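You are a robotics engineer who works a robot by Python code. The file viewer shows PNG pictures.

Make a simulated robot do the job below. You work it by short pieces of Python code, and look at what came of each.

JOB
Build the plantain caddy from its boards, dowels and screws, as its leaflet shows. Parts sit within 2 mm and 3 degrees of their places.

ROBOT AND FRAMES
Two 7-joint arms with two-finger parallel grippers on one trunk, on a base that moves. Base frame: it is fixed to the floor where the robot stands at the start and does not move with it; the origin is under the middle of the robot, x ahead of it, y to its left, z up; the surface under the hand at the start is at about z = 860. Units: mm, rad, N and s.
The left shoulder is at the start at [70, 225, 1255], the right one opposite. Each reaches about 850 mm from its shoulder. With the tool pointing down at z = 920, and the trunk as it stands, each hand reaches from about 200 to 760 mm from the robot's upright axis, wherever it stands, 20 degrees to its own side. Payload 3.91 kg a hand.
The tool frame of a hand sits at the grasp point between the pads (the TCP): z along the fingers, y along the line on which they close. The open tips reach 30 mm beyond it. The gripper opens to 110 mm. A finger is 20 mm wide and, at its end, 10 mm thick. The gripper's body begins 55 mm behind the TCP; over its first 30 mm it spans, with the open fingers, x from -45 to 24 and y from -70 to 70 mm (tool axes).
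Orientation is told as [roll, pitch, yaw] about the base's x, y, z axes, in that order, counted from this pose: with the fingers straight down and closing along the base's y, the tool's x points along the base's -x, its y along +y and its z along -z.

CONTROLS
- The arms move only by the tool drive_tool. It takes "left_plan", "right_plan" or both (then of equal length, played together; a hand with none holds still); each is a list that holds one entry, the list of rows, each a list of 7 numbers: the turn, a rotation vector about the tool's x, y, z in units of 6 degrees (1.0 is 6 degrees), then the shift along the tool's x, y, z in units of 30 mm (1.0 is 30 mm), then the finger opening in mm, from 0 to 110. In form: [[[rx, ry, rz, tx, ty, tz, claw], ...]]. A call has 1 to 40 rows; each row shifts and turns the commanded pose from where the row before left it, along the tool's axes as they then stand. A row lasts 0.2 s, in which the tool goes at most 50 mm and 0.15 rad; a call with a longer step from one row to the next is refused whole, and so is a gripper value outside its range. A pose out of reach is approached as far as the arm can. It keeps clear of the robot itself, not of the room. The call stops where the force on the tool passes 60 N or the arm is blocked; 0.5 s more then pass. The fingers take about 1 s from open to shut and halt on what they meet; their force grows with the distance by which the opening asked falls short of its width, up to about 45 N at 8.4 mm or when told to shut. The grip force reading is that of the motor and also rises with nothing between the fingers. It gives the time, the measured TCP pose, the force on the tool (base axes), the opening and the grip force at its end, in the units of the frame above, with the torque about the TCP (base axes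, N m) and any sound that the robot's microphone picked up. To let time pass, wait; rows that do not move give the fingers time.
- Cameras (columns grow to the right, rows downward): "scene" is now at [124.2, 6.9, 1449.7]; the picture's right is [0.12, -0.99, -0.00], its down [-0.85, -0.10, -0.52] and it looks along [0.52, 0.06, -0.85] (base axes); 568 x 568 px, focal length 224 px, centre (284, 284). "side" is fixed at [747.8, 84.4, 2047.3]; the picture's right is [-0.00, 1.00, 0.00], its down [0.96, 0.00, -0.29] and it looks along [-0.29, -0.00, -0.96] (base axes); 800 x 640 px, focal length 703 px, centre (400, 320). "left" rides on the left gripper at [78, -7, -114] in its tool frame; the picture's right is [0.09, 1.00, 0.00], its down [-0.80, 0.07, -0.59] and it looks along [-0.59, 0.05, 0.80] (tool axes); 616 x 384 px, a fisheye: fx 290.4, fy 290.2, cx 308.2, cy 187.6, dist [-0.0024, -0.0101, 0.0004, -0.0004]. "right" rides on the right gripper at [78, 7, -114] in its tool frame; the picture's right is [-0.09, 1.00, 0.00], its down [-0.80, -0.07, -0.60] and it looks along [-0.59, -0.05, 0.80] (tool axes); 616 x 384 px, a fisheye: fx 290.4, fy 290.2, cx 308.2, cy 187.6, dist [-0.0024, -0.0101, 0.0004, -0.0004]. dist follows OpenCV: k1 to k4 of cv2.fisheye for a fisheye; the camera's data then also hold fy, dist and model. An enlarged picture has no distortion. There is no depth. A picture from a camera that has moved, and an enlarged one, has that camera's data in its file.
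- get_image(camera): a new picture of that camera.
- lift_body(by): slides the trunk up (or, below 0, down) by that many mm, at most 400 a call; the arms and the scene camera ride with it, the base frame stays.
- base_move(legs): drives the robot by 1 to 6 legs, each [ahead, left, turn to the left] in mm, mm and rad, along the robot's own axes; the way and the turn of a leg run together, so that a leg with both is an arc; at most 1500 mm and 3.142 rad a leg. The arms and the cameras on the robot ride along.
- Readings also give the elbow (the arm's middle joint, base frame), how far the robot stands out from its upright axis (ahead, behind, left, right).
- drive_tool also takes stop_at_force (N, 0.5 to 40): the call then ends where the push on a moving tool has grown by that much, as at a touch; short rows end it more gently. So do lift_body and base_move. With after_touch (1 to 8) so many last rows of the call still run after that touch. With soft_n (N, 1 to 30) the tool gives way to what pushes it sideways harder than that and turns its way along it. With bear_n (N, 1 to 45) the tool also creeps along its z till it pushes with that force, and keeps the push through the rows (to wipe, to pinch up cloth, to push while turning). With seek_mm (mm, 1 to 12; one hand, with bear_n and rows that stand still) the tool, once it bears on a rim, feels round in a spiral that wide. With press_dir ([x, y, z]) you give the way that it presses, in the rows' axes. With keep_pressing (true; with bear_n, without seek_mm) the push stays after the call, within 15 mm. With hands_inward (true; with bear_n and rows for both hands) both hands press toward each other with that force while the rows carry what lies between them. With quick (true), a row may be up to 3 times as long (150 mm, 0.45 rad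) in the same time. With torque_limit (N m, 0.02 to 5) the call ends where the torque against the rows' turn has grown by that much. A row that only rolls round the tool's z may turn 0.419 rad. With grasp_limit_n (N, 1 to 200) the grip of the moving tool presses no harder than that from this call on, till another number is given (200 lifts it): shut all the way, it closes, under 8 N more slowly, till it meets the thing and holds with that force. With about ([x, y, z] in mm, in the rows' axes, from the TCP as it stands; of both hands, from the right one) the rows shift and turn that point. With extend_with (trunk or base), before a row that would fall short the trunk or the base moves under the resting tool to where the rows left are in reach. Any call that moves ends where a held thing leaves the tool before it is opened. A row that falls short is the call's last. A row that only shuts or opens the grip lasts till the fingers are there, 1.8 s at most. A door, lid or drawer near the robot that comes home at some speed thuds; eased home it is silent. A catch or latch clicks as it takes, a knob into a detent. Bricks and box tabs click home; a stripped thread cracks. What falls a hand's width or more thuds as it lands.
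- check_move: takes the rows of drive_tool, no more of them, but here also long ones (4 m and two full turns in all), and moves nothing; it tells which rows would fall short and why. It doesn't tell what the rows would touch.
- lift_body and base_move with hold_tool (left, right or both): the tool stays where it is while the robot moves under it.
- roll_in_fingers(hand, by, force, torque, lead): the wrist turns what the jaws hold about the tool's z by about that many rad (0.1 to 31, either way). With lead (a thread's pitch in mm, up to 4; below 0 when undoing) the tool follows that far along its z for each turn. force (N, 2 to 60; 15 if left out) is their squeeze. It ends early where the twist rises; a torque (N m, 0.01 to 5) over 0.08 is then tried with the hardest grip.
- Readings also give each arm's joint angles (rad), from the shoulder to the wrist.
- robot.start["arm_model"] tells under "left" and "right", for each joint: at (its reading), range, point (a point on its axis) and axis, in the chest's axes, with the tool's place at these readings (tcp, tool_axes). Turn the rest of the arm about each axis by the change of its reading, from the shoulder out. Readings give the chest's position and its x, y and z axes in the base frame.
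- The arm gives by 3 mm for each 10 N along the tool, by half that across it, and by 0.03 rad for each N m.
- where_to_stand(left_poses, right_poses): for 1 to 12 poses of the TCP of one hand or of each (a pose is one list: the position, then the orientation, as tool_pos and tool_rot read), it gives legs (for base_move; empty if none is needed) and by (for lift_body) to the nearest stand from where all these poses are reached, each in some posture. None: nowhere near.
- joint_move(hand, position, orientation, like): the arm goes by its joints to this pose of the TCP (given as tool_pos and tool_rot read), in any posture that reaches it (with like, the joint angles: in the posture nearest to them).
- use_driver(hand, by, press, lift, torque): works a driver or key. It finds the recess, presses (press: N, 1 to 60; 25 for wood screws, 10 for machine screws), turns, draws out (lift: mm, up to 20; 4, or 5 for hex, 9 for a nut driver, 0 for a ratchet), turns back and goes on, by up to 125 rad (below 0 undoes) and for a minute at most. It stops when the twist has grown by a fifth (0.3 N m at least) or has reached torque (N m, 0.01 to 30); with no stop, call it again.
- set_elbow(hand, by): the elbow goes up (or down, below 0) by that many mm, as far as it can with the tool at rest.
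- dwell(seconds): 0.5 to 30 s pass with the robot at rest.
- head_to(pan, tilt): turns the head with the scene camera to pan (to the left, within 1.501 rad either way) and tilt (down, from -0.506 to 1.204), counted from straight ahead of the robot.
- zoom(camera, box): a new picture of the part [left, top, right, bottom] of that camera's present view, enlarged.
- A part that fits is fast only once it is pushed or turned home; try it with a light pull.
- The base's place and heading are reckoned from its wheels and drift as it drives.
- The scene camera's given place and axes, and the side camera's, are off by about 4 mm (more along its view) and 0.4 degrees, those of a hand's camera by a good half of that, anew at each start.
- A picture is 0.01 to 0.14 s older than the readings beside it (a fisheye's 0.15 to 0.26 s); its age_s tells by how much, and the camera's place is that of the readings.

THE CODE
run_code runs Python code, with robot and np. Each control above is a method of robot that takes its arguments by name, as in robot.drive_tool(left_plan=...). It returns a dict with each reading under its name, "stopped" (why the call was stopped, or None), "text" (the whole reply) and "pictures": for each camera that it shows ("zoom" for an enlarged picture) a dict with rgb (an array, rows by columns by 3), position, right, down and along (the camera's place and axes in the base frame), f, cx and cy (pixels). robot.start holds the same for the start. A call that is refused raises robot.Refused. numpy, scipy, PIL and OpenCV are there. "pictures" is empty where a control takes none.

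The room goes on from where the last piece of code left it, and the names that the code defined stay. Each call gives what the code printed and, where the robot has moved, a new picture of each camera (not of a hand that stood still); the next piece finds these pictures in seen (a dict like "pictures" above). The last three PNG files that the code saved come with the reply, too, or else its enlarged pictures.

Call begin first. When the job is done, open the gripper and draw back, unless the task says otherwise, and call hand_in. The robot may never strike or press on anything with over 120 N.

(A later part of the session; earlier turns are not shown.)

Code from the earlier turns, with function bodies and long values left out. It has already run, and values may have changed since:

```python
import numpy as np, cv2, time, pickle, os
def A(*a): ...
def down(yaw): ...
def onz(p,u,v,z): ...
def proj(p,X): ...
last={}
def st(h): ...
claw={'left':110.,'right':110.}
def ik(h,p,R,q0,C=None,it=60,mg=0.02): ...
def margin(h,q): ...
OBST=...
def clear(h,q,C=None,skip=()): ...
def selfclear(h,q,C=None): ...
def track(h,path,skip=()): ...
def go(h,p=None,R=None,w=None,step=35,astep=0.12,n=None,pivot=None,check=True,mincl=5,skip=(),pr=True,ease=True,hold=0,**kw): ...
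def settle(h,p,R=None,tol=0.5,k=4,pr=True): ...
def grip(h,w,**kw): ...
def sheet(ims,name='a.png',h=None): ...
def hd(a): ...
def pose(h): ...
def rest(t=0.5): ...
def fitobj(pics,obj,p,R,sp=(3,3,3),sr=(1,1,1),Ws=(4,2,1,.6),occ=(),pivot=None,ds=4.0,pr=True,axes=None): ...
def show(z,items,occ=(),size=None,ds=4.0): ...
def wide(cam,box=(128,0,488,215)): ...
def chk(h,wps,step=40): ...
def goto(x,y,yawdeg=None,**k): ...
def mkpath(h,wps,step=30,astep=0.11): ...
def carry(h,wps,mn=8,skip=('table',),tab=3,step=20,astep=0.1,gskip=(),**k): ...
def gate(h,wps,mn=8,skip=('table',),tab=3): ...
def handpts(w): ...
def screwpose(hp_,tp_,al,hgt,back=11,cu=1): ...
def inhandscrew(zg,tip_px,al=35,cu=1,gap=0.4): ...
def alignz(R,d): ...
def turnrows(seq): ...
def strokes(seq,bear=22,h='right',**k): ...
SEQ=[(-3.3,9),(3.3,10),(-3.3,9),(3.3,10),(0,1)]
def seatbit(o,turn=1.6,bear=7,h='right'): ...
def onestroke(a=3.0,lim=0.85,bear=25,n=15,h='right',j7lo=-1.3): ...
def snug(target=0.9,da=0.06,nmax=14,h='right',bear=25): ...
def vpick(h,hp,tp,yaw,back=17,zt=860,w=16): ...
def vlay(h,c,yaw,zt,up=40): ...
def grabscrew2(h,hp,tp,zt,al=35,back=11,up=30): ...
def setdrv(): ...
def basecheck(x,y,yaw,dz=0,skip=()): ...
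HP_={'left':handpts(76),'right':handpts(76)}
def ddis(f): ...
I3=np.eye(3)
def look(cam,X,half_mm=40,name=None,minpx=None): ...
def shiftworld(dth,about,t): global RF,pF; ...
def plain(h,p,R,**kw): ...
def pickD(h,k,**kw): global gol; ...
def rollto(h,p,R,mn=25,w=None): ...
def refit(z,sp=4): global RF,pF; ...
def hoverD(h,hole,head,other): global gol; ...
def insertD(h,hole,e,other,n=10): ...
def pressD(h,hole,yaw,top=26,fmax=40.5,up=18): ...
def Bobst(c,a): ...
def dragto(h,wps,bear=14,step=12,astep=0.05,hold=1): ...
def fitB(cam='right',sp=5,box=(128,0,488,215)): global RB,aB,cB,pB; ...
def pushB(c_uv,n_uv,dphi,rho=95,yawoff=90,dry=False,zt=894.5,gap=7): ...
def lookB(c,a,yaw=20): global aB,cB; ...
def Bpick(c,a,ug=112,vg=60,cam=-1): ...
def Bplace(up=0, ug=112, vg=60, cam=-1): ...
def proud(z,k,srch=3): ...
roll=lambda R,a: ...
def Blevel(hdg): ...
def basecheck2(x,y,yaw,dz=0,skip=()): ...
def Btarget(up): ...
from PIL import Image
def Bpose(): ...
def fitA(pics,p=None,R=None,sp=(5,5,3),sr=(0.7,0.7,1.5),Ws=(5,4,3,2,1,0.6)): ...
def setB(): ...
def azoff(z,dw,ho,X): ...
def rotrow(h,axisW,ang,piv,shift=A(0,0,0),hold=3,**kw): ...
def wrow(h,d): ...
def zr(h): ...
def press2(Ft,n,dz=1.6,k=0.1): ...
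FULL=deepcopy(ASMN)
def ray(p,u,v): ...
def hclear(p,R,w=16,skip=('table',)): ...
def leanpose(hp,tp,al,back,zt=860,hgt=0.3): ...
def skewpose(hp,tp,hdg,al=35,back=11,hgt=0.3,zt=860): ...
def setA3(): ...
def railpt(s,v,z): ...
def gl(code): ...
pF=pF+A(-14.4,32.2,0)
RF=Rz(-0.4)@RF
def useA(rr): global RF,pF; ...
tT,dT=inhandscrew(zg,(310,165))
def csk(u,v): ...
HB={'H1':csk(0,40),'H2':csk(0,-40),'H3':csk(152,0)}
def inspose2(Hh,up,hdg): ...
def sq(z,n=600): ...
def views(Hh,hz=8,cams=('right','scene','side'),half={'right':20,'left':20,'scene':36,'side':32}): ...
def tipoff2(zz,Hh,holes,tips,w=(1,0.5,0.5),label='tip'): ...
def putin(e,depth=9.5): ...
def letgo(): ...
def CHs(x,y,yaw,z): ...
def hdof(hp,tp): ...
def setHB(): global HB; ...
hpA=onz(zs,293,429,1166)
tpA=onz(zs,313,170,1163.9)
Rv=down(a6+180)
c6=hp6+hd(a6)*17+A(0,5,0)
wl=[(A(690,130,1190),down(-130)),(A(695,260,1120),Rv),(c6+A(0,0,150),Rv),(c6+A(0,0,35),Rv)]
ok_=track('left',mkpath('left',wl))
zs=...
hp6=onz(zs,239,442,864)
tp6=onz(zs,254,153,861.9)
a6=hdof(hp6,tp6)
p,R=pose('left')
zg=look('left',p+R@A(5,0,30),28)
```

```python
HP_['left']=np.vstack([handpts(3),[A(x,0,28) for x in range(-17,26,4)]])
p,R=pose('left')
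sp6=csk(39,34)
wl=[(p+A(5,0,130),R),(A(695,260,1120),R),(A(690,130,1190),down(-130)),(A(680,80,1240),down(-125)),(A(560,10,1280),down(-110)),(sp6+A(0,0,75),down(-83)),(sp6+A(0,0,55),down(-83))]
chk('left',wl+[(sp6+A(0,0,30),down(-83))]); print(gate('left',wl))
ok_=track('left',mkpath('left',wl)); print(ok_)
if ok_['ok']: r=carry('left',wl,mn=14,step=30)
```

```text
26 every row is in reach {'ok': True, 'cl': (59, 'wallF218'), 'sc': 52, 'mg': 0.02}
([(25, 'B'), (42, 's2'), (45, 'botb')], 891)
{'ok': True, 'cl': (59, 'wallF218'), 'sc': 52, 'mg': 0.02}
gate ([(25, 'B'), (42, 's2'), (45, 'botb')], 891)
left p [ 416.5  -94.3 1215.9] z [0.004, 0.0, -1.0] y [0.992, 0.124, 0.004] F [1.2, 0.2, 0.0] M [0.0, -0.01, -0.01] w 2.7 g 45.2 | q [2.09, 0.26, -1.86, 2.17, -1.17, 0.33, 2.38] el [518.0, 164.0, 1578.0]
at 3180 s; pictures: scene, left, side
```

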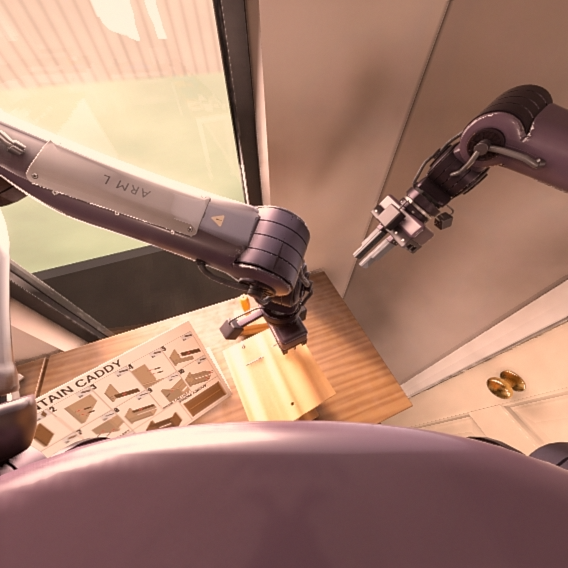

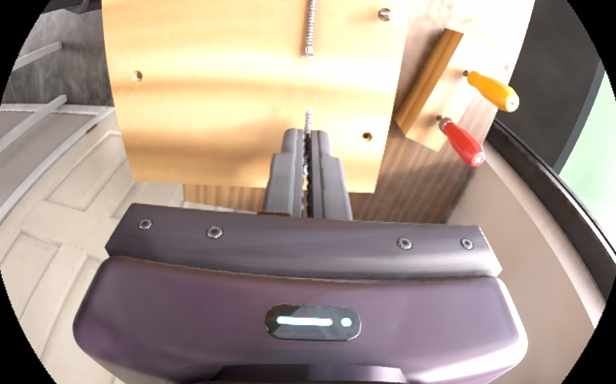

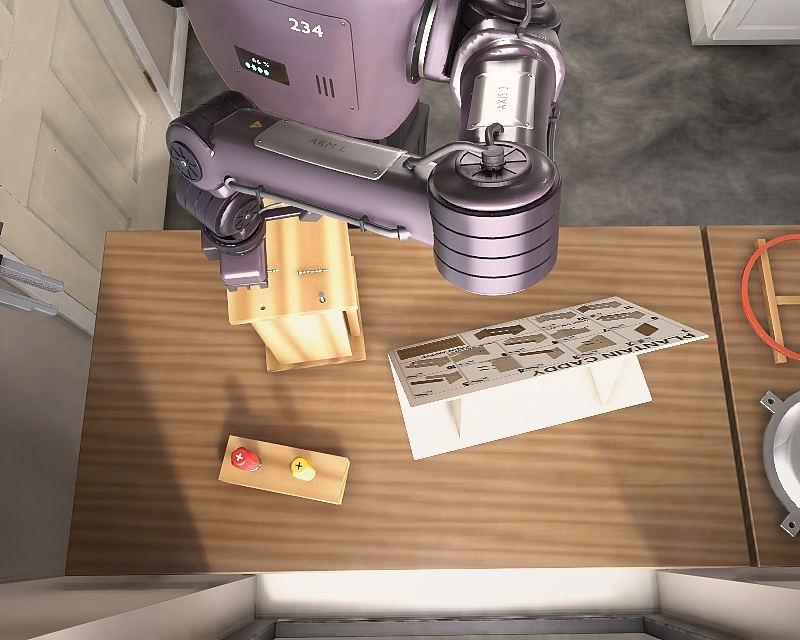

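```python
vlay('left',sp6,-83,1162,up=50)
HP_['left']=handpts(16)
rest(1.0)
zs=look('left',sp6,50); Image.fromarray(zs['rgb']).save('a.png')
p,R=pose('left')
wl=[(p+A(20,0,25),R),(A(520,60,1280),down(-80))]
r=carry('left',wl,mn=14,step=30)
print(basecheck(5,3,-10.7,0), basecheck2(5,3,-10.7,0))
```

```text
>> stopped in row 13 (left hand): the force on the tool changed by as much as was asked; the commanded pose now lies on the row's line, as far along as the tool got
left p [ 419.9  -92.6 1192.8] z [-0.004, 0.002, -1.0] y [0.992, 0.124, -0.004] F [-0.3, 0.2, 0.4] M [0.03, 0.02, 0.02] w 2.7 g 45.6 | q [2.06, 0.24, -1.92, 2.15, -1.13, 0.28, 2.36] el [520.0, 155.0, 1569.0] 
left p [ 419.1  -91.1 1241. ] z [-0.004, 0.007, -1.0] y [0.992, 0.125, -0.003] F [-0.7, 0.0, 0.0] M [-0.01, -0.03, 0.0] w 16.1 g 0.0 | q [2.14, 0.28, -1.81, 2.16, -1.2, 0.41, 2.36] el [508.0, 175.0, 1589.0] 
gate ([(53, 'B'), (56, 's2'), (58, 'chest')], 1215)
left p [ 521.4   60.4 1278.7] z [-0.0, -0.004, -1.0] y [0.986, 0.169, -0.001] F [-0.2, -0.8, 0.1] M [0.0, 0.02, -0.02] w 16.1 g 0.1 | q [2.41, 0.85, -2.09, 2.27, -1.33, 0.49, 1.84] el [460.0, 350.0, 1586.0] 
{'left': ((161, 's216'), (183, 's219')), 'right': ((82, 'wallR5'), (93, 'wallR5'))} {'left': (94, 'B'), 'right': (158, 'wallR')}
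at 3195 s; pictures: scene, left, side, a.png
```

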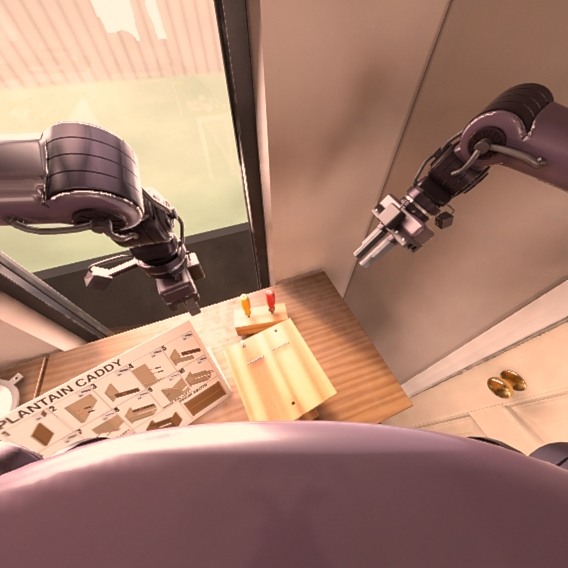

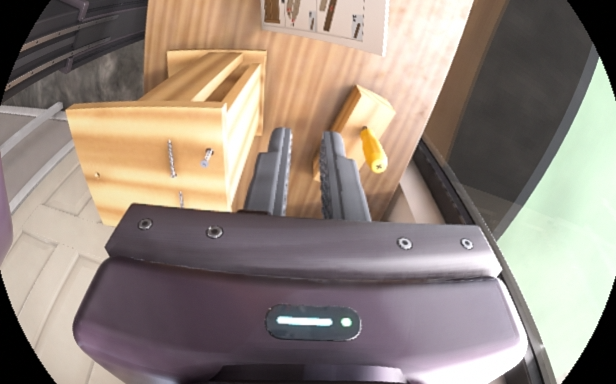

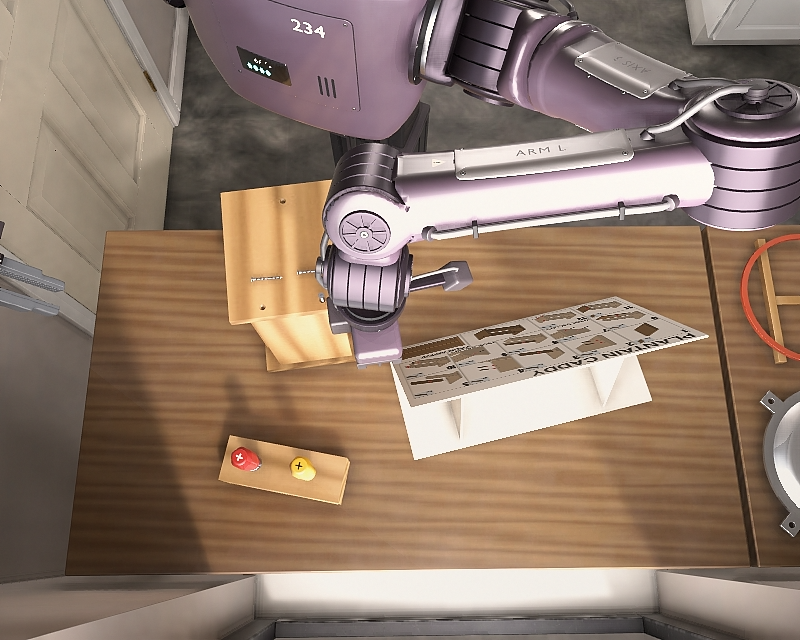

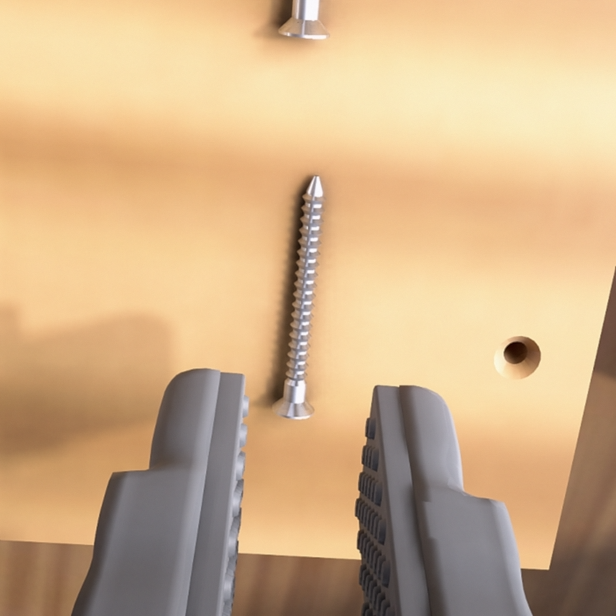

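```python
hpB=onz(zs,293,410,1166); tpB=onz(zs,317,176,1163.9)
toA=lambda X: RF.T@(X-pF)
STG={'A':(toA(hpA),toA(tpA)),'B':(toA(hpB),toA(tpB))}; print(STG)
for f in (strokes,onestroke,snug,seatbit,setdrv,alignz): ddis(f)
print(SEQ)
for stand in ((5,3,-10.7,1436),(-25,10,-10.7,1436),(-40,20,-5,1436),(-40,40,0,1436)):
    Cc=CHs(*stand); print(stand)
    for k in ('H1','H2','H3'):
        out=[]
        for yaw in (20,110,200,290):
            q,ok=ik('right',HB[k]+A(0,0,150),down(yaw),A(2.2,0.5,-1.9,1.9,-1.3,0.5,0) if False else np.array([2.2,0.5,-1.9,1.9,-1.3,0.5,0.]),Cc)[:2]
            out.append((ok,round(margin('right',q),2),selfclear('right',q)))
        print('  ',k,out,np.round(q,2),clear('right',q,Cc))
```

```text
{'A': (array([ 41.13, -11.48, 290.  ]), array([ 40.51, -52.13, 287.9 ])), 'B': (array([ 39.89,  50.  , 290.  ]), array([ 38.25,   9.28, 287.9 ]))}
## strokes (seq, bear=22, h='right', **k)
  7 robot .drive_tool () build_map:0 h '_plan' + turnrows seq C1 build_lis:1 build_map:1 dict_merg:1 'bear_n' bear build_map:1 dict_merg:1 k dict_merg:1 C1 =>r; upd r C1
  8 extra r C1
  10 st h C1 r return_va
  None push_exc_
  9 Exception check_exc pop_jump_:to L2 =>e; pop_excep None =>e; delete_fa:e jump_back:to L1
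  None None =>e; delete_fa:e reraise:1
  9 reraise:0
  None copy:3 pop_excep reraise:1
## onestroke (a=3.0, lim=0.85, bear=25, n=15, h='right', j7lo=-1.3)
  2 Q h C1 6 [] j7lo - =>back;
  3 back 0.1 compare_o:bool(>) pop_jump_:to L1
  4 robot .drive_tool () build_map:0 h '_plan' + turnrows back unary_neg max 2 int np .ceil back 0.38 / C1 C1 C2 build_tup:2 (0, 1) build_lis:2 C1 build_lis:1 build_map:1 dict_merg:1 'bear_n' bear build_map:1 dict_merg:1 C1
  5 strokes a, n build_tup:2 (0, 1) build_lis:2 bear, h lim ('bear', 'h', 'torque_limit') C4 =>r;
  6 r return_va
## snug (target=0.9, da=0.06, nmax=14, h='right', bear=25)
  2 robot .drive_tool () build_map:0 h '_plan' + turnrows (0, 5) build_lis:1 C1 build_lis:1 build_map:1 dict_merg:1 'bear_n' bear build_map:1 dict_merg:1 C1 =>r; upd r C1
  3 build_lis:0 =>out;
  4 range nmax C1 get_iter for_iter:to L3 =>k;
  5 robot .drive_tool () build_map:0 h '_plan' + turnrows da 1 build_tup:2 (0, 2) build_lis:2 C1 build_lis:1 build_map:1 dict_merg:1 'bear_n' bear build_map:1 dict_merg:1 C1 =>r; upd r C1
  6 r, h '_moment' + [] 2 [] =>M, out; .append round Q h C1 6 [] 3 C2 M, r h '_force' + [] 2 [] build_tup:3 C1
  7 M, target compare_o:bool(>=) pop_jump_:to L2 r 'stopped' [] to_bool pop_jump_:to L2 jump_back:to L1 jump_forw:to L4
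  4 end_for
  8 print out C1 out return_va
## seatbit (o, turn=1.6, bear=7, h='right')
  3 rel h U unary_neg o 0 [] * V o 1 [] * - Z 1.5 o 2 [] - * + 3 2 False False ('n', 'hold', 'check', 'pr') C6
  4 rel h Z -5.0 * 5 1 False 4 ('n', 'hold', 'check', 'stop_at_force') C6
  5 strokes (0, 2) turn 14 build_tup:2 (0, 2) build_lis:3 bear, h ('bear', 'h') C3 =>r; return_co:None
## setdrv ()
  6 A 0 0 40 C3 16 build_tup:2 A 0 0 65 C3 15 build_tup:2 A 0 0 90 C3 6 build_tup:2 A 0 0 110 C3 6 build_tup:2 A 0 0 132 C3 5 build_tup:2 build_lis:5 HELD 'right' store_sub
  7 np .vstack handpts 27 C1 np .linspace 30 138 20 C3 get_iter s swap:2 build_lis:0 swap:2 get_iter for_iter:to L2 =>s; A 0 0 s C3 list_appe:2 jump_back:to L1 end_for swap:2 =>s; build_lis:2 C1 HP_ 'right' store_sub return_co:None
  None swap:2
  7 swap:2 =>s; reraise:0
## alignz (R, d)
  3 np .cross R None None build_sli:2 2 build_tup:2 [] d C2 =>w; rv w C1 R @ return_va
[(-3.3, 9), (3.3, 10), (-3.3, 9), (3.3, 10), (0, 1)]
(5, 3, -10.7, 1436)
Traceback (most recent call last):
  File "code494", line 12, in <module>
    out.append((ok,round(margin('right',q),2),selfclear('right',q)))
                   ~~~~~^^^^^^^^^^^^^^^^^^^^^
TypeError: type numpy.ndarray doesn't define __round__ method
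at 3195 s; pictures: none, as the robot has not moved
```

```python
ddis(turnrows); ddis(selfclear)
for stand in ((5,3,-10.7,1436),(-25,10,-10.7,1436),(-40,20,-5,1436),(-40,40,0,1436),(-30,40,-10,1436)):
    Cc=CHs(*stand); print(stand)
    for k in ('H1','H2','H3'):
        out=[]
        for yaw in (20,110,200,290):
            q,ok=ik('right',HB[k]+A(0,0,160),down(yaw),np.array([2.2,0.5,-1.9,1.9,-1.3,0.5,0.]),Cc)[:2]
            out.append((ok,round(float(np.min(margin('right',q)[:6])),2),selfclear('right',q)))
        print('  ',k,out,np.round(q,2),clear('right',q,Cc))
```

```text
## turnrows (seq)
  2 build_lis:0 =>rows;
  3 seq get_iter for_iter:to L2 unpack_se:2 =>a, n;
  4 rows 0 0 float np .degrees a, n / C1 6 / C1 0 0 0 0 build_lis:7 build_lis:1 n * += =>rows; jump_back:to L1
  3 end_for
  5 rows return_va
## selfclear (h, q, C=None)
  62 C pop_jump_:to L1 C jump_forw:to L2 chest C0 unpack_se:2 =>c, Rc;
  63 armsph h, q C C3 4 None binary_sl =>S;
  64 boxd S None None build_sli:2 None 3 build_sli:2 build_tup:2 [] c, Rc A 55 0 -45 C3 @ + Rc A 135 150 130 C3 C4 S None None build_sli:2 3 build_tup:2 [] - =>d1;
  65 boxd S None None build_sli:2 None 3 build_sli:2 build_tup:2 [] c, Rc A -60 0 -500 C3 @ + Rc A 90 80 500 C3 C4 S None None build_sli:2 3 build_tup:2 [] - =>d2;
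  66 round float min d1 .min C0 d2 .min C0 C2 C1 C1 return_va
(5, 3, -10.7, 1436)
   H1 [(True, 0.02, 114), (True, 0.02, 114), (True, 0.18, 109), (True, 0.41, 103)] [ 2.4   0.12 -2.16  1.65 -1.04  0.79 -2.18] (202, 's215')
   H2 [(True, 0.02, 94), (True, 0.03, 94), (True, 0.2, 93), (True, 0.35, 92)] [ 2.39 -0.05 -2.07  1.57 -1.01  0.83 -2.03] (191, 's217')
   H3 [(True, 0.02, 23), (True, 0.07, 40), (True, 0.2, 37), (True, 0.31, 33)] [ 2.45  0.36 -1.83  2.21 -1.1   0.7  -1.77] (213, 's215')
(-25, 10, -10.7, 1436)
   H1 [(True, 0.02, 114), (True, 0.02, 114), (True, 0.18, 111), (True, 0.34, 104)] [ 2.38  0.06 -2.23  1.53 -1.02  0.84 -2.25] (202, 's215')
   H2 [(True, 0.02, 89), (True, 0.02, 89), (True, 0.19, 87), (True, 0.3, 88)] [ 2.38 -0.1  -2.15  1.45 -0.99  0.88 -2.1 ] (191, 's217')
   H3 [(True, 0.02, 54), (True, 0.05, 67), (True, 0.19, 63), (True, 0.36, 59)] [ 2.45  0.34 -1.9   2.12 -1.1   0.69 -1.87] (213, 's215')
(-40, 20, -5, 1436)
   H1 [(True, 0.02, 130), (True, 0.02, 130), (True, 0.15, 125), (True, 0.3, 117)] [ 2.39  0.19 -2.27  1.57 -1.07  0.8  -2.28] (202, 's215')
   H2 [(True, 0.02, 107), (True, 0.02, 107), (True, 0.17, 104), (True, 0.38, 101)] [ 2.37  0.02 -2.19  1.51 -1.03  0.84 -2.12] (191, 's217')
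   H3 [(True, 0.02, 62), (True, 0.02, 74), (True, 0.16, 70), (True, 0.31, 66)] [ 2.46  0.46 -1.95  2.16 -1.15  0.68 -1.89] (213, 's215')
(-40, 40, 0, 1436)
   H1 [(True, 0.02, 149), (True, 0.02, 149), (True, 0.12, 145), (True, 0.27, 135)] [ 2.42  0.37 -2.3   1.67 -1.14  0.74 -2.31] (202, 's215')
   H2 [(True, 0.02, 126), (True, 0.02, 126), (True, 0.15, 121), (True, 0.36, 114)] [ 2.39  0.2  -2.21  1.63 -1.09  0.77 -2.13] (191, 's217')
   H3 [(True, 0.02, 53), (True, 0.02, 64), (True, 0.11, 62), (True, 0.24, 59)] [ 2.49  0.63 -1.99  2.26 -1.23  0.67 -1.91] (213, 's215')
(-30, 40, -10, 1436)
   H1 [(True, 0.02, 125), (True, 0.02, 125), (True, 0.17, 119), (True, 0.3, 111)] [ 2.39  0.13 -2.26  1.55 -1.04  0.82 -2.32] (202, 's215')
   H2 [(True, 0.02, 101), (True, 0.02, 101), (True, 0.18, 98), (True, 0.38, 97)] [ 2.38 -0.02 -2.18  1.5  -1.01  0.85 -2.15] (191, 's217')
   H3 [(True, 0.02, 63), (True, 0.03, 72), (True, 0.17, 69), (True, 0.33, 65)] [ 2.46  0.43 -1.95  2.15 -1.13  0.69 -1.95] (213, 's215')
at 3195 s; pictures: none, as the robot has not moved
```

```python
print(basecheck(-22,10,-10.7,0), basecheck2(-22,10,-10.7,0))
r=goto(-22,10,-10.7); print(r['stopped'],last['robot x, y, heading'])
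rest(0.8); st('left'); st('right')
zL=wide('left',box=(120,20,460,230)); zR=wide('right',box=(150,0,470,230))
rr=fitobj([zR,zL],FULL,pF,RF,sp=(4,4,0.5),sr=(0.2,0.2,1),Ws=(5,4,3,2,1,0.6),ds=3.0,pivot=A(58,0,150)); useA(rr); setHB(); OBST['s2']=(HB['H2']+A(0,0,12),I3,A(5,5,12))
sheet([show(zL,[(FULL,pF,RF)]),show(zR,[(FULL,pF,RF)])],'a.png')
```

```text
{'left': ((161, 's216'), (192, 's219')), 'right': ((82, 'wallR5'), (100, 'wallR5'))} {'left': (94, 'B'), 'right': (155, 'B')}
base [-19.7, 6.3, -0.187] chest [-22.1, 7.2, 1434.3] None
None [-19.7, 6.3, -0.187]
left p [ 378.4  121.6 1278.8] z [-0.002, -0.005, -1.0] y [0.949, 0.316, -0.003] F [-0.1, 0.0, -0.2] M [0.04, -0.07, -0.03] w 16.1 g 0.1 | q [2.41, 0.85, -2.09, 2.27, -1.33, 0.49, 1.84] el [276.0, 400.0, 1582.0] 
right p [ 405.1 -255.5 1312.9] z [-0.05, 0.568, -0.821] y [-0.996, -0.084, 0.002] F [0.5, -0.8, -1.0] M [-0.03, 0.01, -0.05] w 18.3 g 0.0 | q [2.0, 0.97, -1.8, 1.72, -1.32, 0.78, 0.62] el [128.0, -490.0, 1509.0] 
fit n [1058, 790] in 0.41 d [-3.85  0.15  0.62] rot [ 0.01  0.23 -0.34] sd [0.12 0.11 0.05] [0.01 0.01 0.01]
pF [451.29 -55.96 876.  ] -171.77433536857293 dz -0.8
at 3198 s; pictures: scene, right, left, side, a.png
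```

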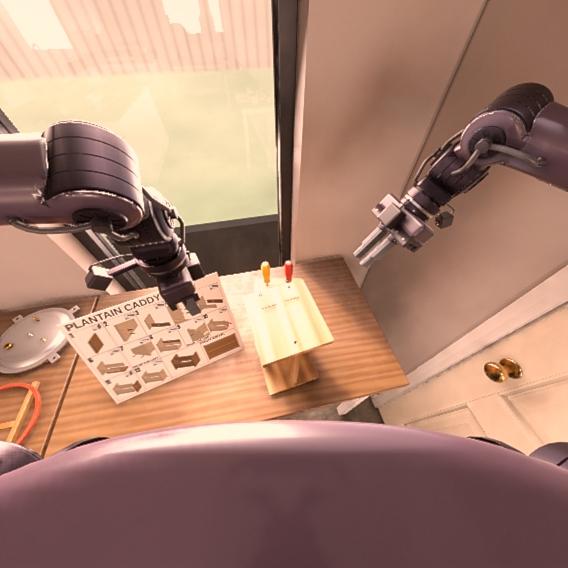

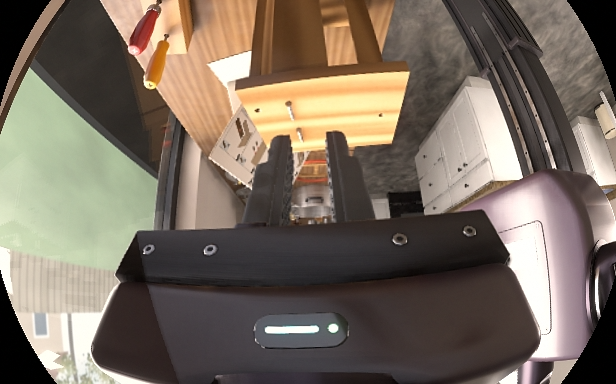

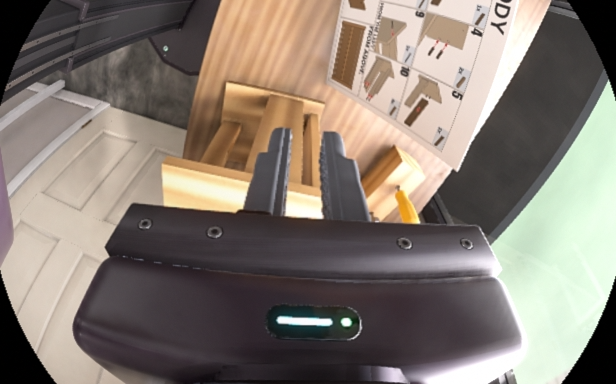

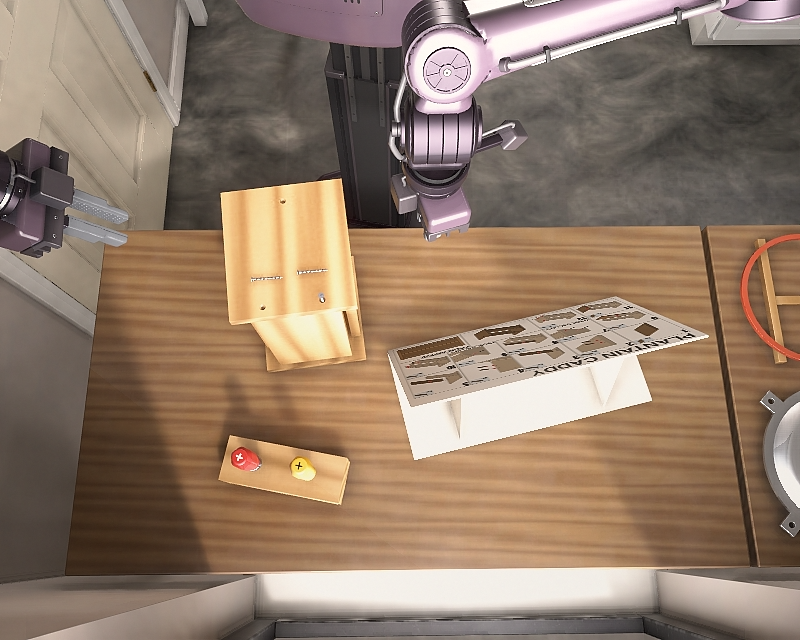

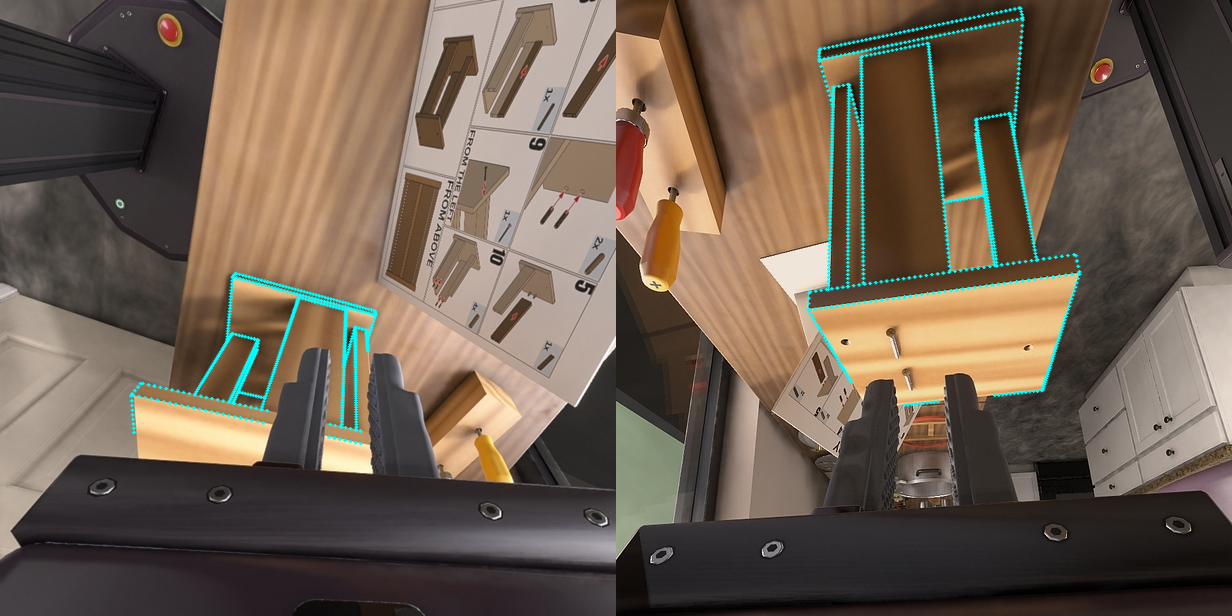

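```python
fromA=lambda X: pF+RF@X
def hover(key):
    hp,tp=[fromA(x) for x in STG[key]]
    pG,RG=screwpose(hp,tp,35,302.5)
    HP_['right']=handpts(16)
    if claw['right']!=16: grip('right',16)
    rollto('right',pG+A(10,-90,90),RG)
    carry('right',[(pG+A(0,0,50),RG),(pG+A(0,0,25),RG)],mn=10,step=25)
    rest(0.8)
    z=look('right',(hp+tp)/2,35); Image.fromarray(z['rgb']).save('a.png'); print(proj(z,hp),proj(z,tp)); return z
zs=hover('B')
```

```text
[(True, 0.15, np.float64(-3.1597573324906887), -4, (101, 'B'), {'ok': True, 'cl': (103, 'wallR5'), 'sc': 189, 'mg': 0.15}), (False, np.float64(0.020000000000000018), np.float64(-3.1234279746888975), 4, (101, 'B'), {'ok': False, 'cl': (103, 'wallR5'), 'sc': 188, 'mg': 0.02})]
right p [ 428.5 -200.4 1284. ] z [-0.055, 0.569, -0.821] y [0.995, 0.098, 0.002] F [0.2, 0.7, 0.4] M [-0.02, 0.02, 0.04] w 16.0 g 0.0 | q [2.21, 0.78, -2.22, 1.78, -0.8, 0.84, -2.22] el [149.0, -458.0, 1557.0] 
gate ([(26, 'B'), (43, 'botb'), (49, 'rail1')], 1188)
right p [ 420.2 -107.4 1219. ] z [-0.063, 0.568, -0.821] y [0.994, 0.105, -0.003] F [-0.7, -0.4, -0.4] M [-0.02, -0.02, -0.04] w 16.0 g 0.1 | q [2.0, 0.64, -2.11, 1.84, -0.66, 0.61, -2.05] el [202.0, -433.0, 1530.0] 
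[327.37 489.91] [303.76 145.24]
at 3210 s; pictures: scene, right, side, a.png
```

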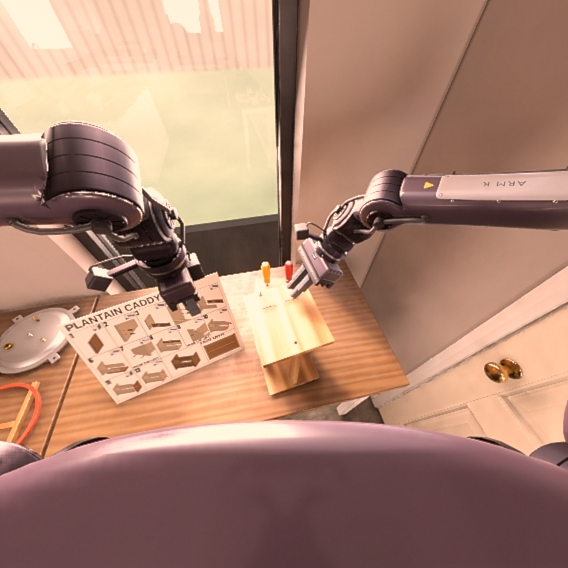

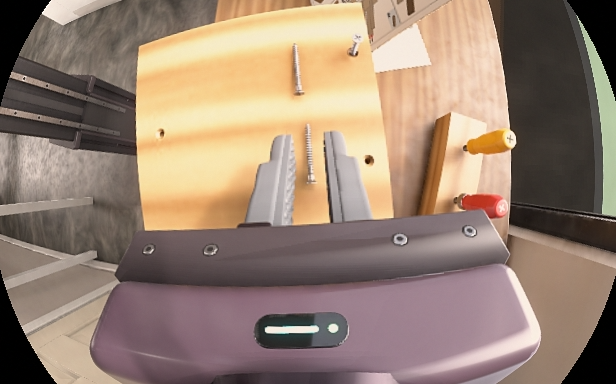

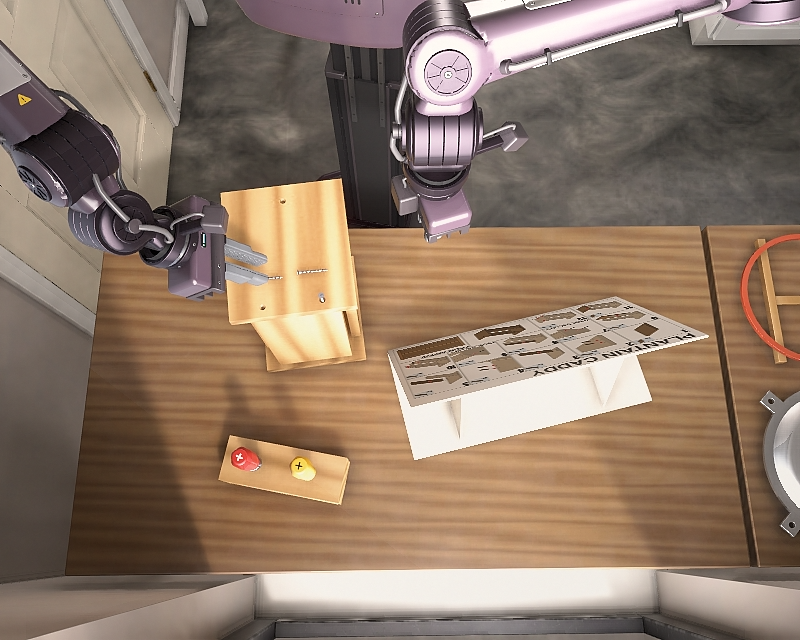

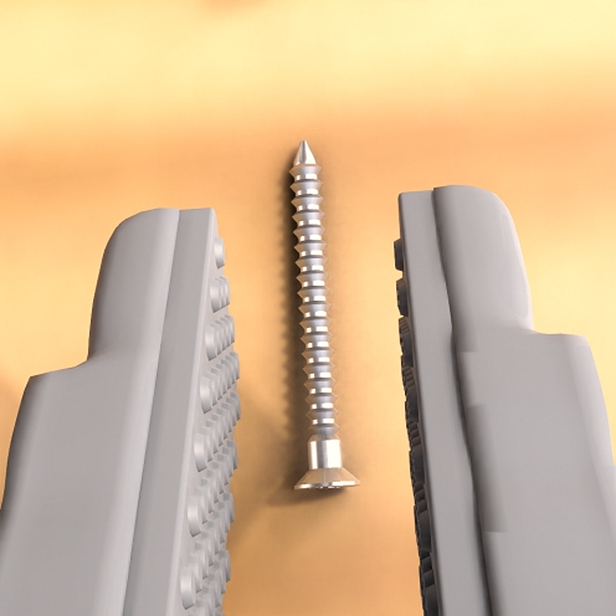

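```python
hp=onz(zs,327,485,1166); tp=onz(zs,304,139,1163.9); print(hp,tp,np.linalg.norm(tp-hp))
zg=grabscrew2('right',hp,tp,1162)
st('right')
Image.fromarray(zg['rgb']).save('a.png')
```

```text
[ 418.9  -110.58 1166.  ] [ 414.77  -69.88 1163.9 ] 40.95540025794656
  >> stopped in row 11 (right hand): the force on the tool changed by as much as was asked; the commanded pose now lies on the row's line, as far along as the tool got
right p [ 417.8 -107.3 1191.9] z [-0.061, 0.574, -0.817] y [0.994, 0.105, -0.001] F [0.0, 0.1, -0.3] M [-0.01, 0.01, -0.05] w 16.0 g 0.1 | q [1.94, 0.64, -2.13, 1.83, -0.63, 0.56, -2.08] el [206.0, -432.0, 1516.0] 
right p [ 418.1 -107.  1192.3] z [-0.058, 0.575, -0.816] y [0.995, 0.096, -0.002] F [-0.2, 1.0, -0.6] M [0.02, -0.01, 0.01] w 2.2 g 45.2 | q [1.94, 0.64, -2.13, 1.83, -0.63, 0.56, -2.07] el [205.0, -436.0, 1517.0] 
right p [ 417.6 -107.3 1221.6] z [-0.058, 0.575, -0.816] y [0.995, 0.096, -0.002] F [-0.1, 0.7, 1.2] M [0.01, 0.01, 0.0] w 2.2 g 45.1 | q [2.0, 0.66, -2.1, 1.85, -0.67, 0.6, -2.04] el [197.0, -436.0, 1528.0] 
right p [ 416.84 -108.81 1221.69] z [-0.058, 0.575, -0.816] y [0.995, 0.096, -0.003] F [-0.1, 0.7, 1.2] M [0.01, 0.01, 0.0] w 2.2 g 45.1 | q [2.0, 0.66, -2.1, 1.85, -0.67, 0.6, -2.04] el [197.0, -436.0, 1528.0]
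at 3218 s; pictures: scene, right, side, a.png
```

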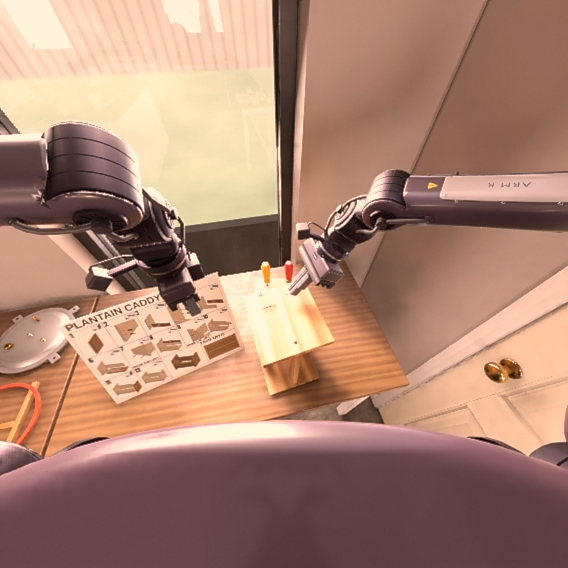

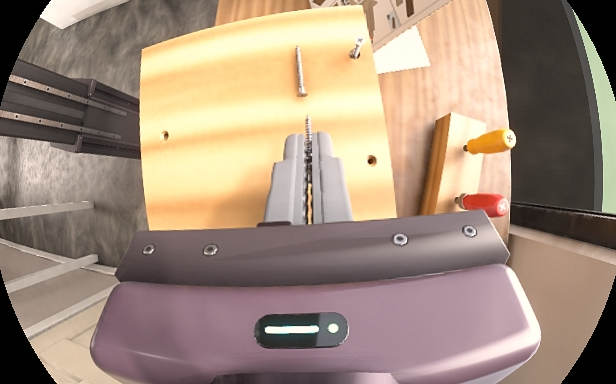

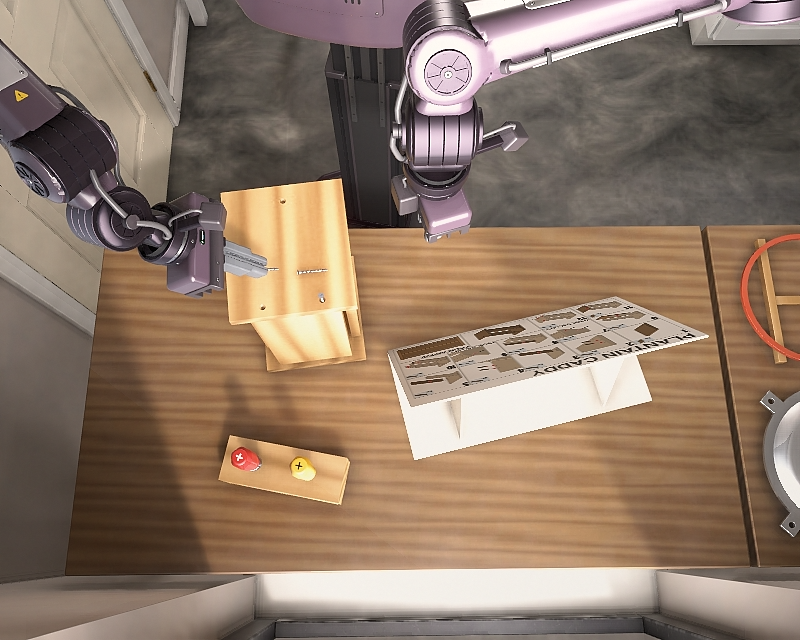

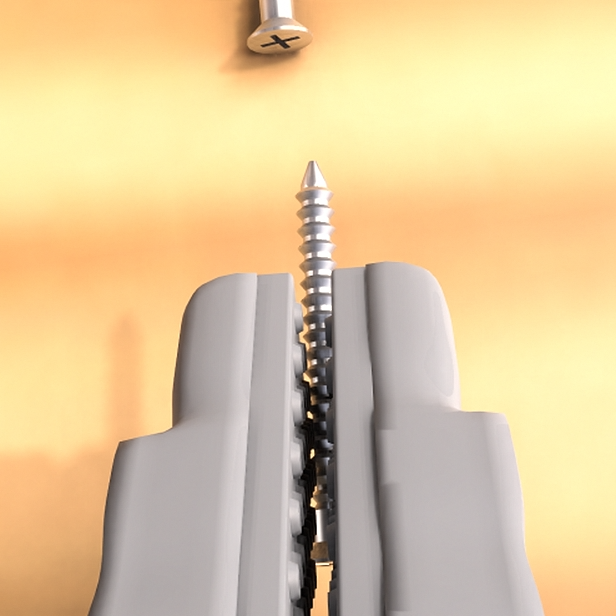

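```python
def tohole(key,px,hdg=95):
    global tT,dT
    tT,dT=inhandscrew(zg,px); print(tT,dT)
    HP_['right']=np.vstack([handpts(3),[tT-dT*s for s in np.arange(0,42,4)]])
    pI,RI=inspose2(HB[key],6,hdg)
    p,R=pose('right')
    carry('right',[(p+A(10,-70,60),R)],mn=15,step=30)
    rollto('right',A(430,-200,1280),RI)
    wps=[(pI+A(0,0,40),RI),(pI+A(0,0,20),RI)]
    chk('right',wps+[(pI-A(0,0,16),RI)])
    carry('right',wps,mn=10,step=25)
    go('right',pI,RI,step=8,hold=2,stop_at_force=3,check=False); settle('right',pI,RI,tol=0.5)
    rest(0.8)
    zz=views(HB[key]); p,R=pose('right'); print(p+R@tT-HB[key],R@dT)
    for z in zz: print(proj(z,HB[key]),proj(z,p+R@tT))
    return zz
zz=tohole('H1',(312,161))
```

```text
[14.78  0.46 45.52] [0.79 0.   0.62]
gate ([(33, 'B'), (54, 'botb'), (54, 'rail1')], 1195)
right p [ 427.4 -176.7 1281. ] z [-0.059, 0.575, -0.816] y [0.995, 0.098, -0.002] F [0.0, -0.6, -0.4] M [-0.01, -0.01, 0.02] w 2.2 g 44.8 | q [2.16, 0.77, -2.14, 1.79, -0.81, 0.8, -2.17] el [160.0, -454.0, 1552.0] 
[(True, 0.15, np.float64(-3.148122023115788), 4, (82, 'B'), {'ok': True, 'cl': (103, 'wallR5'), 'sc': 184, 'mg': 0.37}), (False, np.float64(0.020000000000000018), np.float64(-3.1350632840637984), -4, (82, 'B'), {'ok': False, 'cl': (136, 'wallR5'), 'sc': 173, 'mg': 0.02})]
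right p [ 431.1 -201.5 1281.3] z [-0.065, 0.782, -0.619] y [-0.996, -0.087, -0.004] F [0.5, -0.4, -0.5] M [0.0, 0.01, -0.05] w 2.2 g 45.4 | q [1.67, 0.95, -1.6, 1.66, -1.09, 0.84, 0.68] el [149.0, -487.0, 1453.0] 
5 every row is in reach {'ok': True, 'cl': (62, 'B15'), 'sc': 204, 'mg': 0.43}
gate ([(26, 'B'), (42, 'botb'), (55, 'rail1')], 1188)
right p [ 458.7 -123.9 1227.9] z [-0.075, 0.782, -0.618] y [-0.996, -0.089, 0.008] F [0.3, 0.1, -0.6] M [0.0, -0.02, 0.0] w 2.2 g 45.0 | q [1.52, 0.74, -1.58, 1.59, -0.95, 0.7, 0.77] el [198.0, -452.0, 1423.0] 
right p [ 460.4 -121.  1205.9] z [-0.07, 0.786, -0.614] y [-0.996, -0.09, -0.001] F [0.2, -0.5, 0.6] M [0.0, -0.01, -0.01] w 2.2 g 45.1 | q [1.48, 0.73, -1.59, 1.57, -0.92, 0.68, 0.74] el [201.0, -450.0, 1413.0] 
right p [ 460.4 -120.4 1207.1] z [-0.07, 0.787, -0.613] y [-0.996, -0.089, 0.0] F [0.1, -0.8, 0.9] M [0.02, 0.02, 0.04] w 2.2 g 45.1 | q [1.48, 0.74, -1.59, 1.57, -0.93, 0.68, 0.74] el [201.0, -452.0, 1411.0] 
[0.04 1.81 6.06] [-0.  0. -1.]
[301.2  201.74] [305.54 289.7 ]
[298.14 331.61] [287.69 309.73]
[314.05 323.54] [320.37 306.16]
at 3233 s; pictures: scene, right, side, a.png
```

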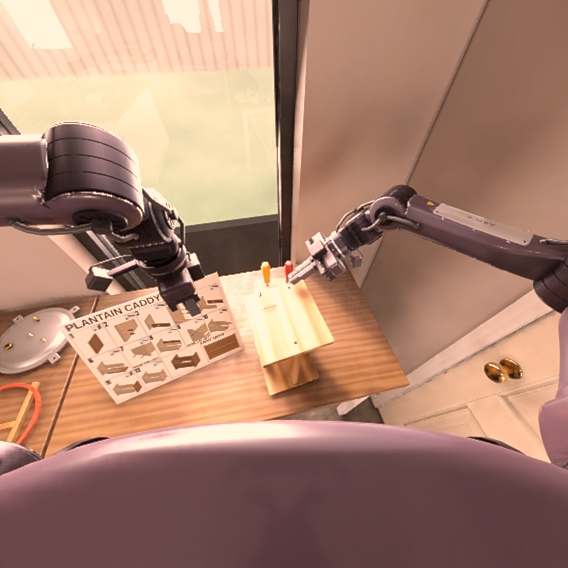

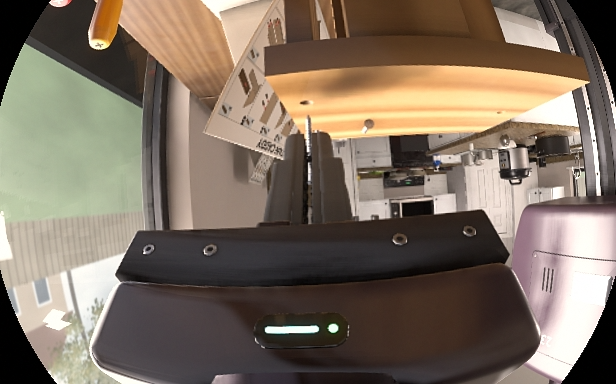

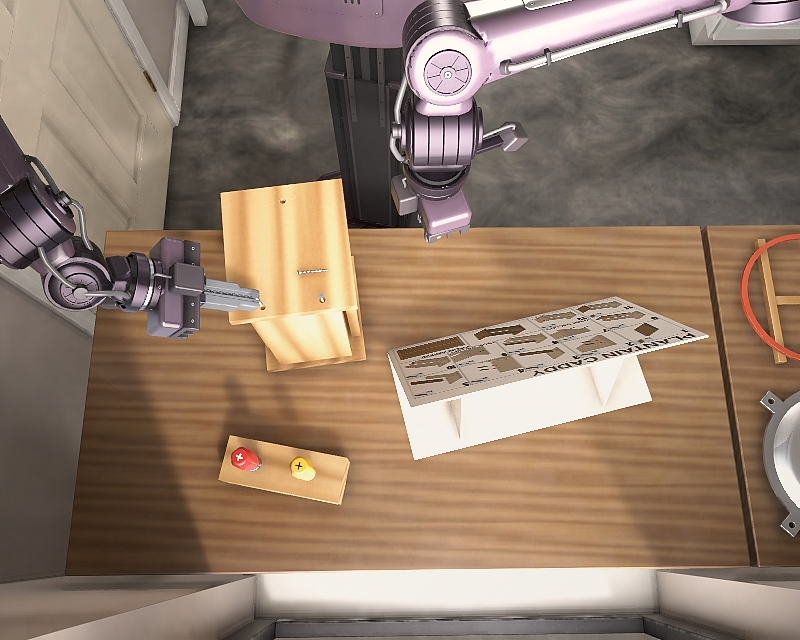

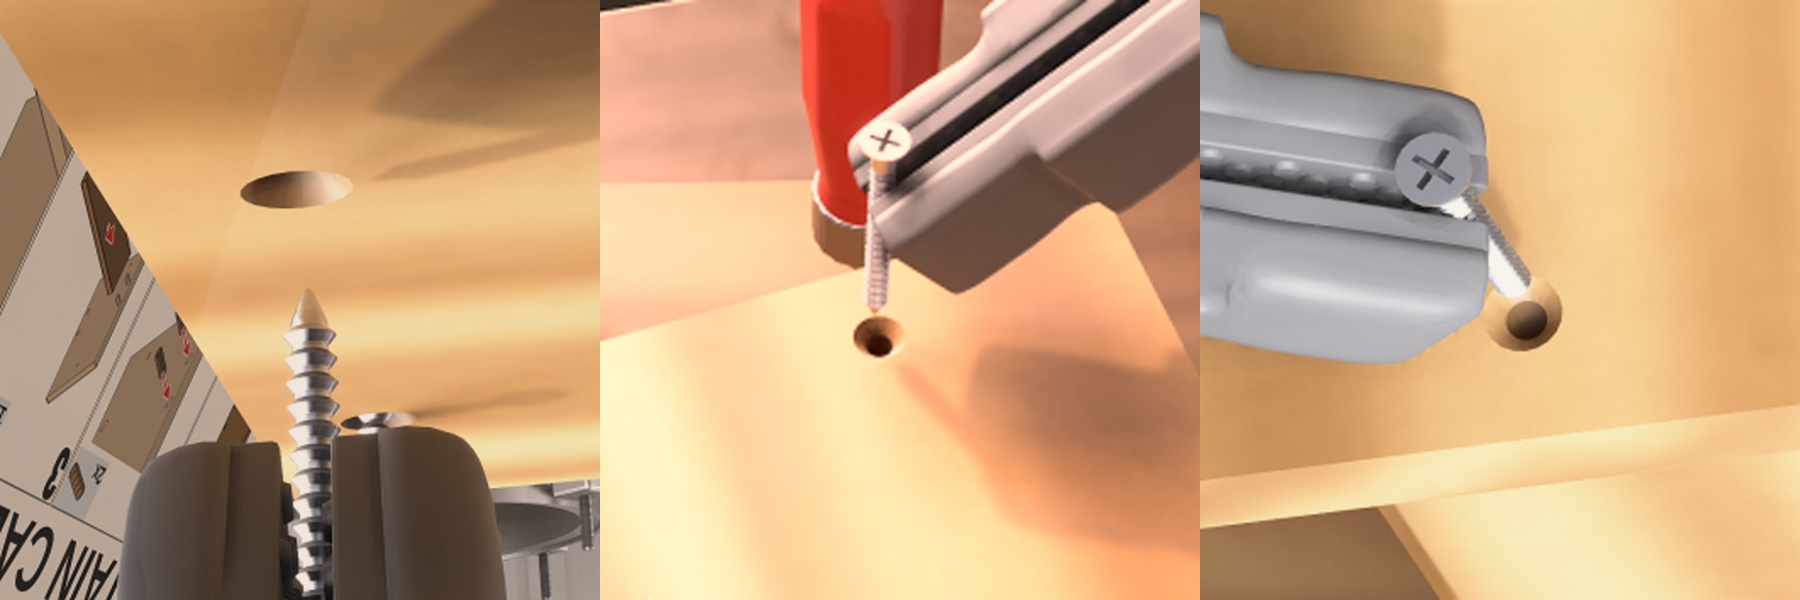

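```python
ho=[(296.5,189.5),(279,337),(324,314)]
e=tipoff2(zz,HB['H1'],ho,[(307,288),(275,316),(324,295)])
eh=tipoff2(zz,HB['H1'],ho,[None,(286,141),(233,168)],label='head')
if np.hypot(*e[:2])<3 and 4<e[2]<9:
    r=putin(e,depth=9.0)
    zz=views(HB['H1'])
```

```text
tip [-0.32  1.14  6.83] res [0.21, 0.51, 0.44]
head [ 0.14 -0.17 47.78] res [0.01, 0.01]
right p [ 459.5 -122.2 1204.8] z [-0.07, 0.787, -0.613] y [-0.996, -0.089, 0.0] F [0.0, -0.3, 0.1] M [0.04, 0.02, 0.02] w 1.9 g 45.2 | q [1.47, 0.73, -1.59, 1.57, -0.92, 0.68, 0.73] el [202.0, -450.0, 1411.0] 
  >> stopped in row 6 (right hand): the force on the tool changed by as much as was asked; the commanded pose now lies on the row's line, as far along as the tool got
right p [ 460.4 -120.8 1196.6] z [-0.078, 0.786, -0.613] y [-0.995, -0.1, -0.002] F [0.9, -0.4, 0.4] M [0.0, 0.02, 0.04] w 1.9 g 45.2 | q [1.47, 0.72, -1.61, 1.55, -0.92, 0.68, 0.71] el [202.0, -450.0, 1411.0] | STOP stopped in row 6 (right hand): the force on the tool changed by as much as was asked; the commanded pose now lies on the row's line, as far along as the tool got
right p [ 460.6 -120.7 1196.7] z [-0.078, 0.786, -0.613] y [-0.995, -0.1, -0.002] F [-0.5, 0.3, 0.4] M [-0.01, -0.01, 0.01] w 1.9 g 45.2 | q [1.47, 0.72, -1.61, 1.55, -0.92, 0.68, 0.71] el [202.0, -450.0, 1411.0] 
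depth -4.103656005351695 stopped in row 6 (right hand): the force on the tool changed by as much as was asked; the commanded pose now lies on the row's line, as far along as the tool got
at 3237 s; pictures: scene, right, side, a.png
```

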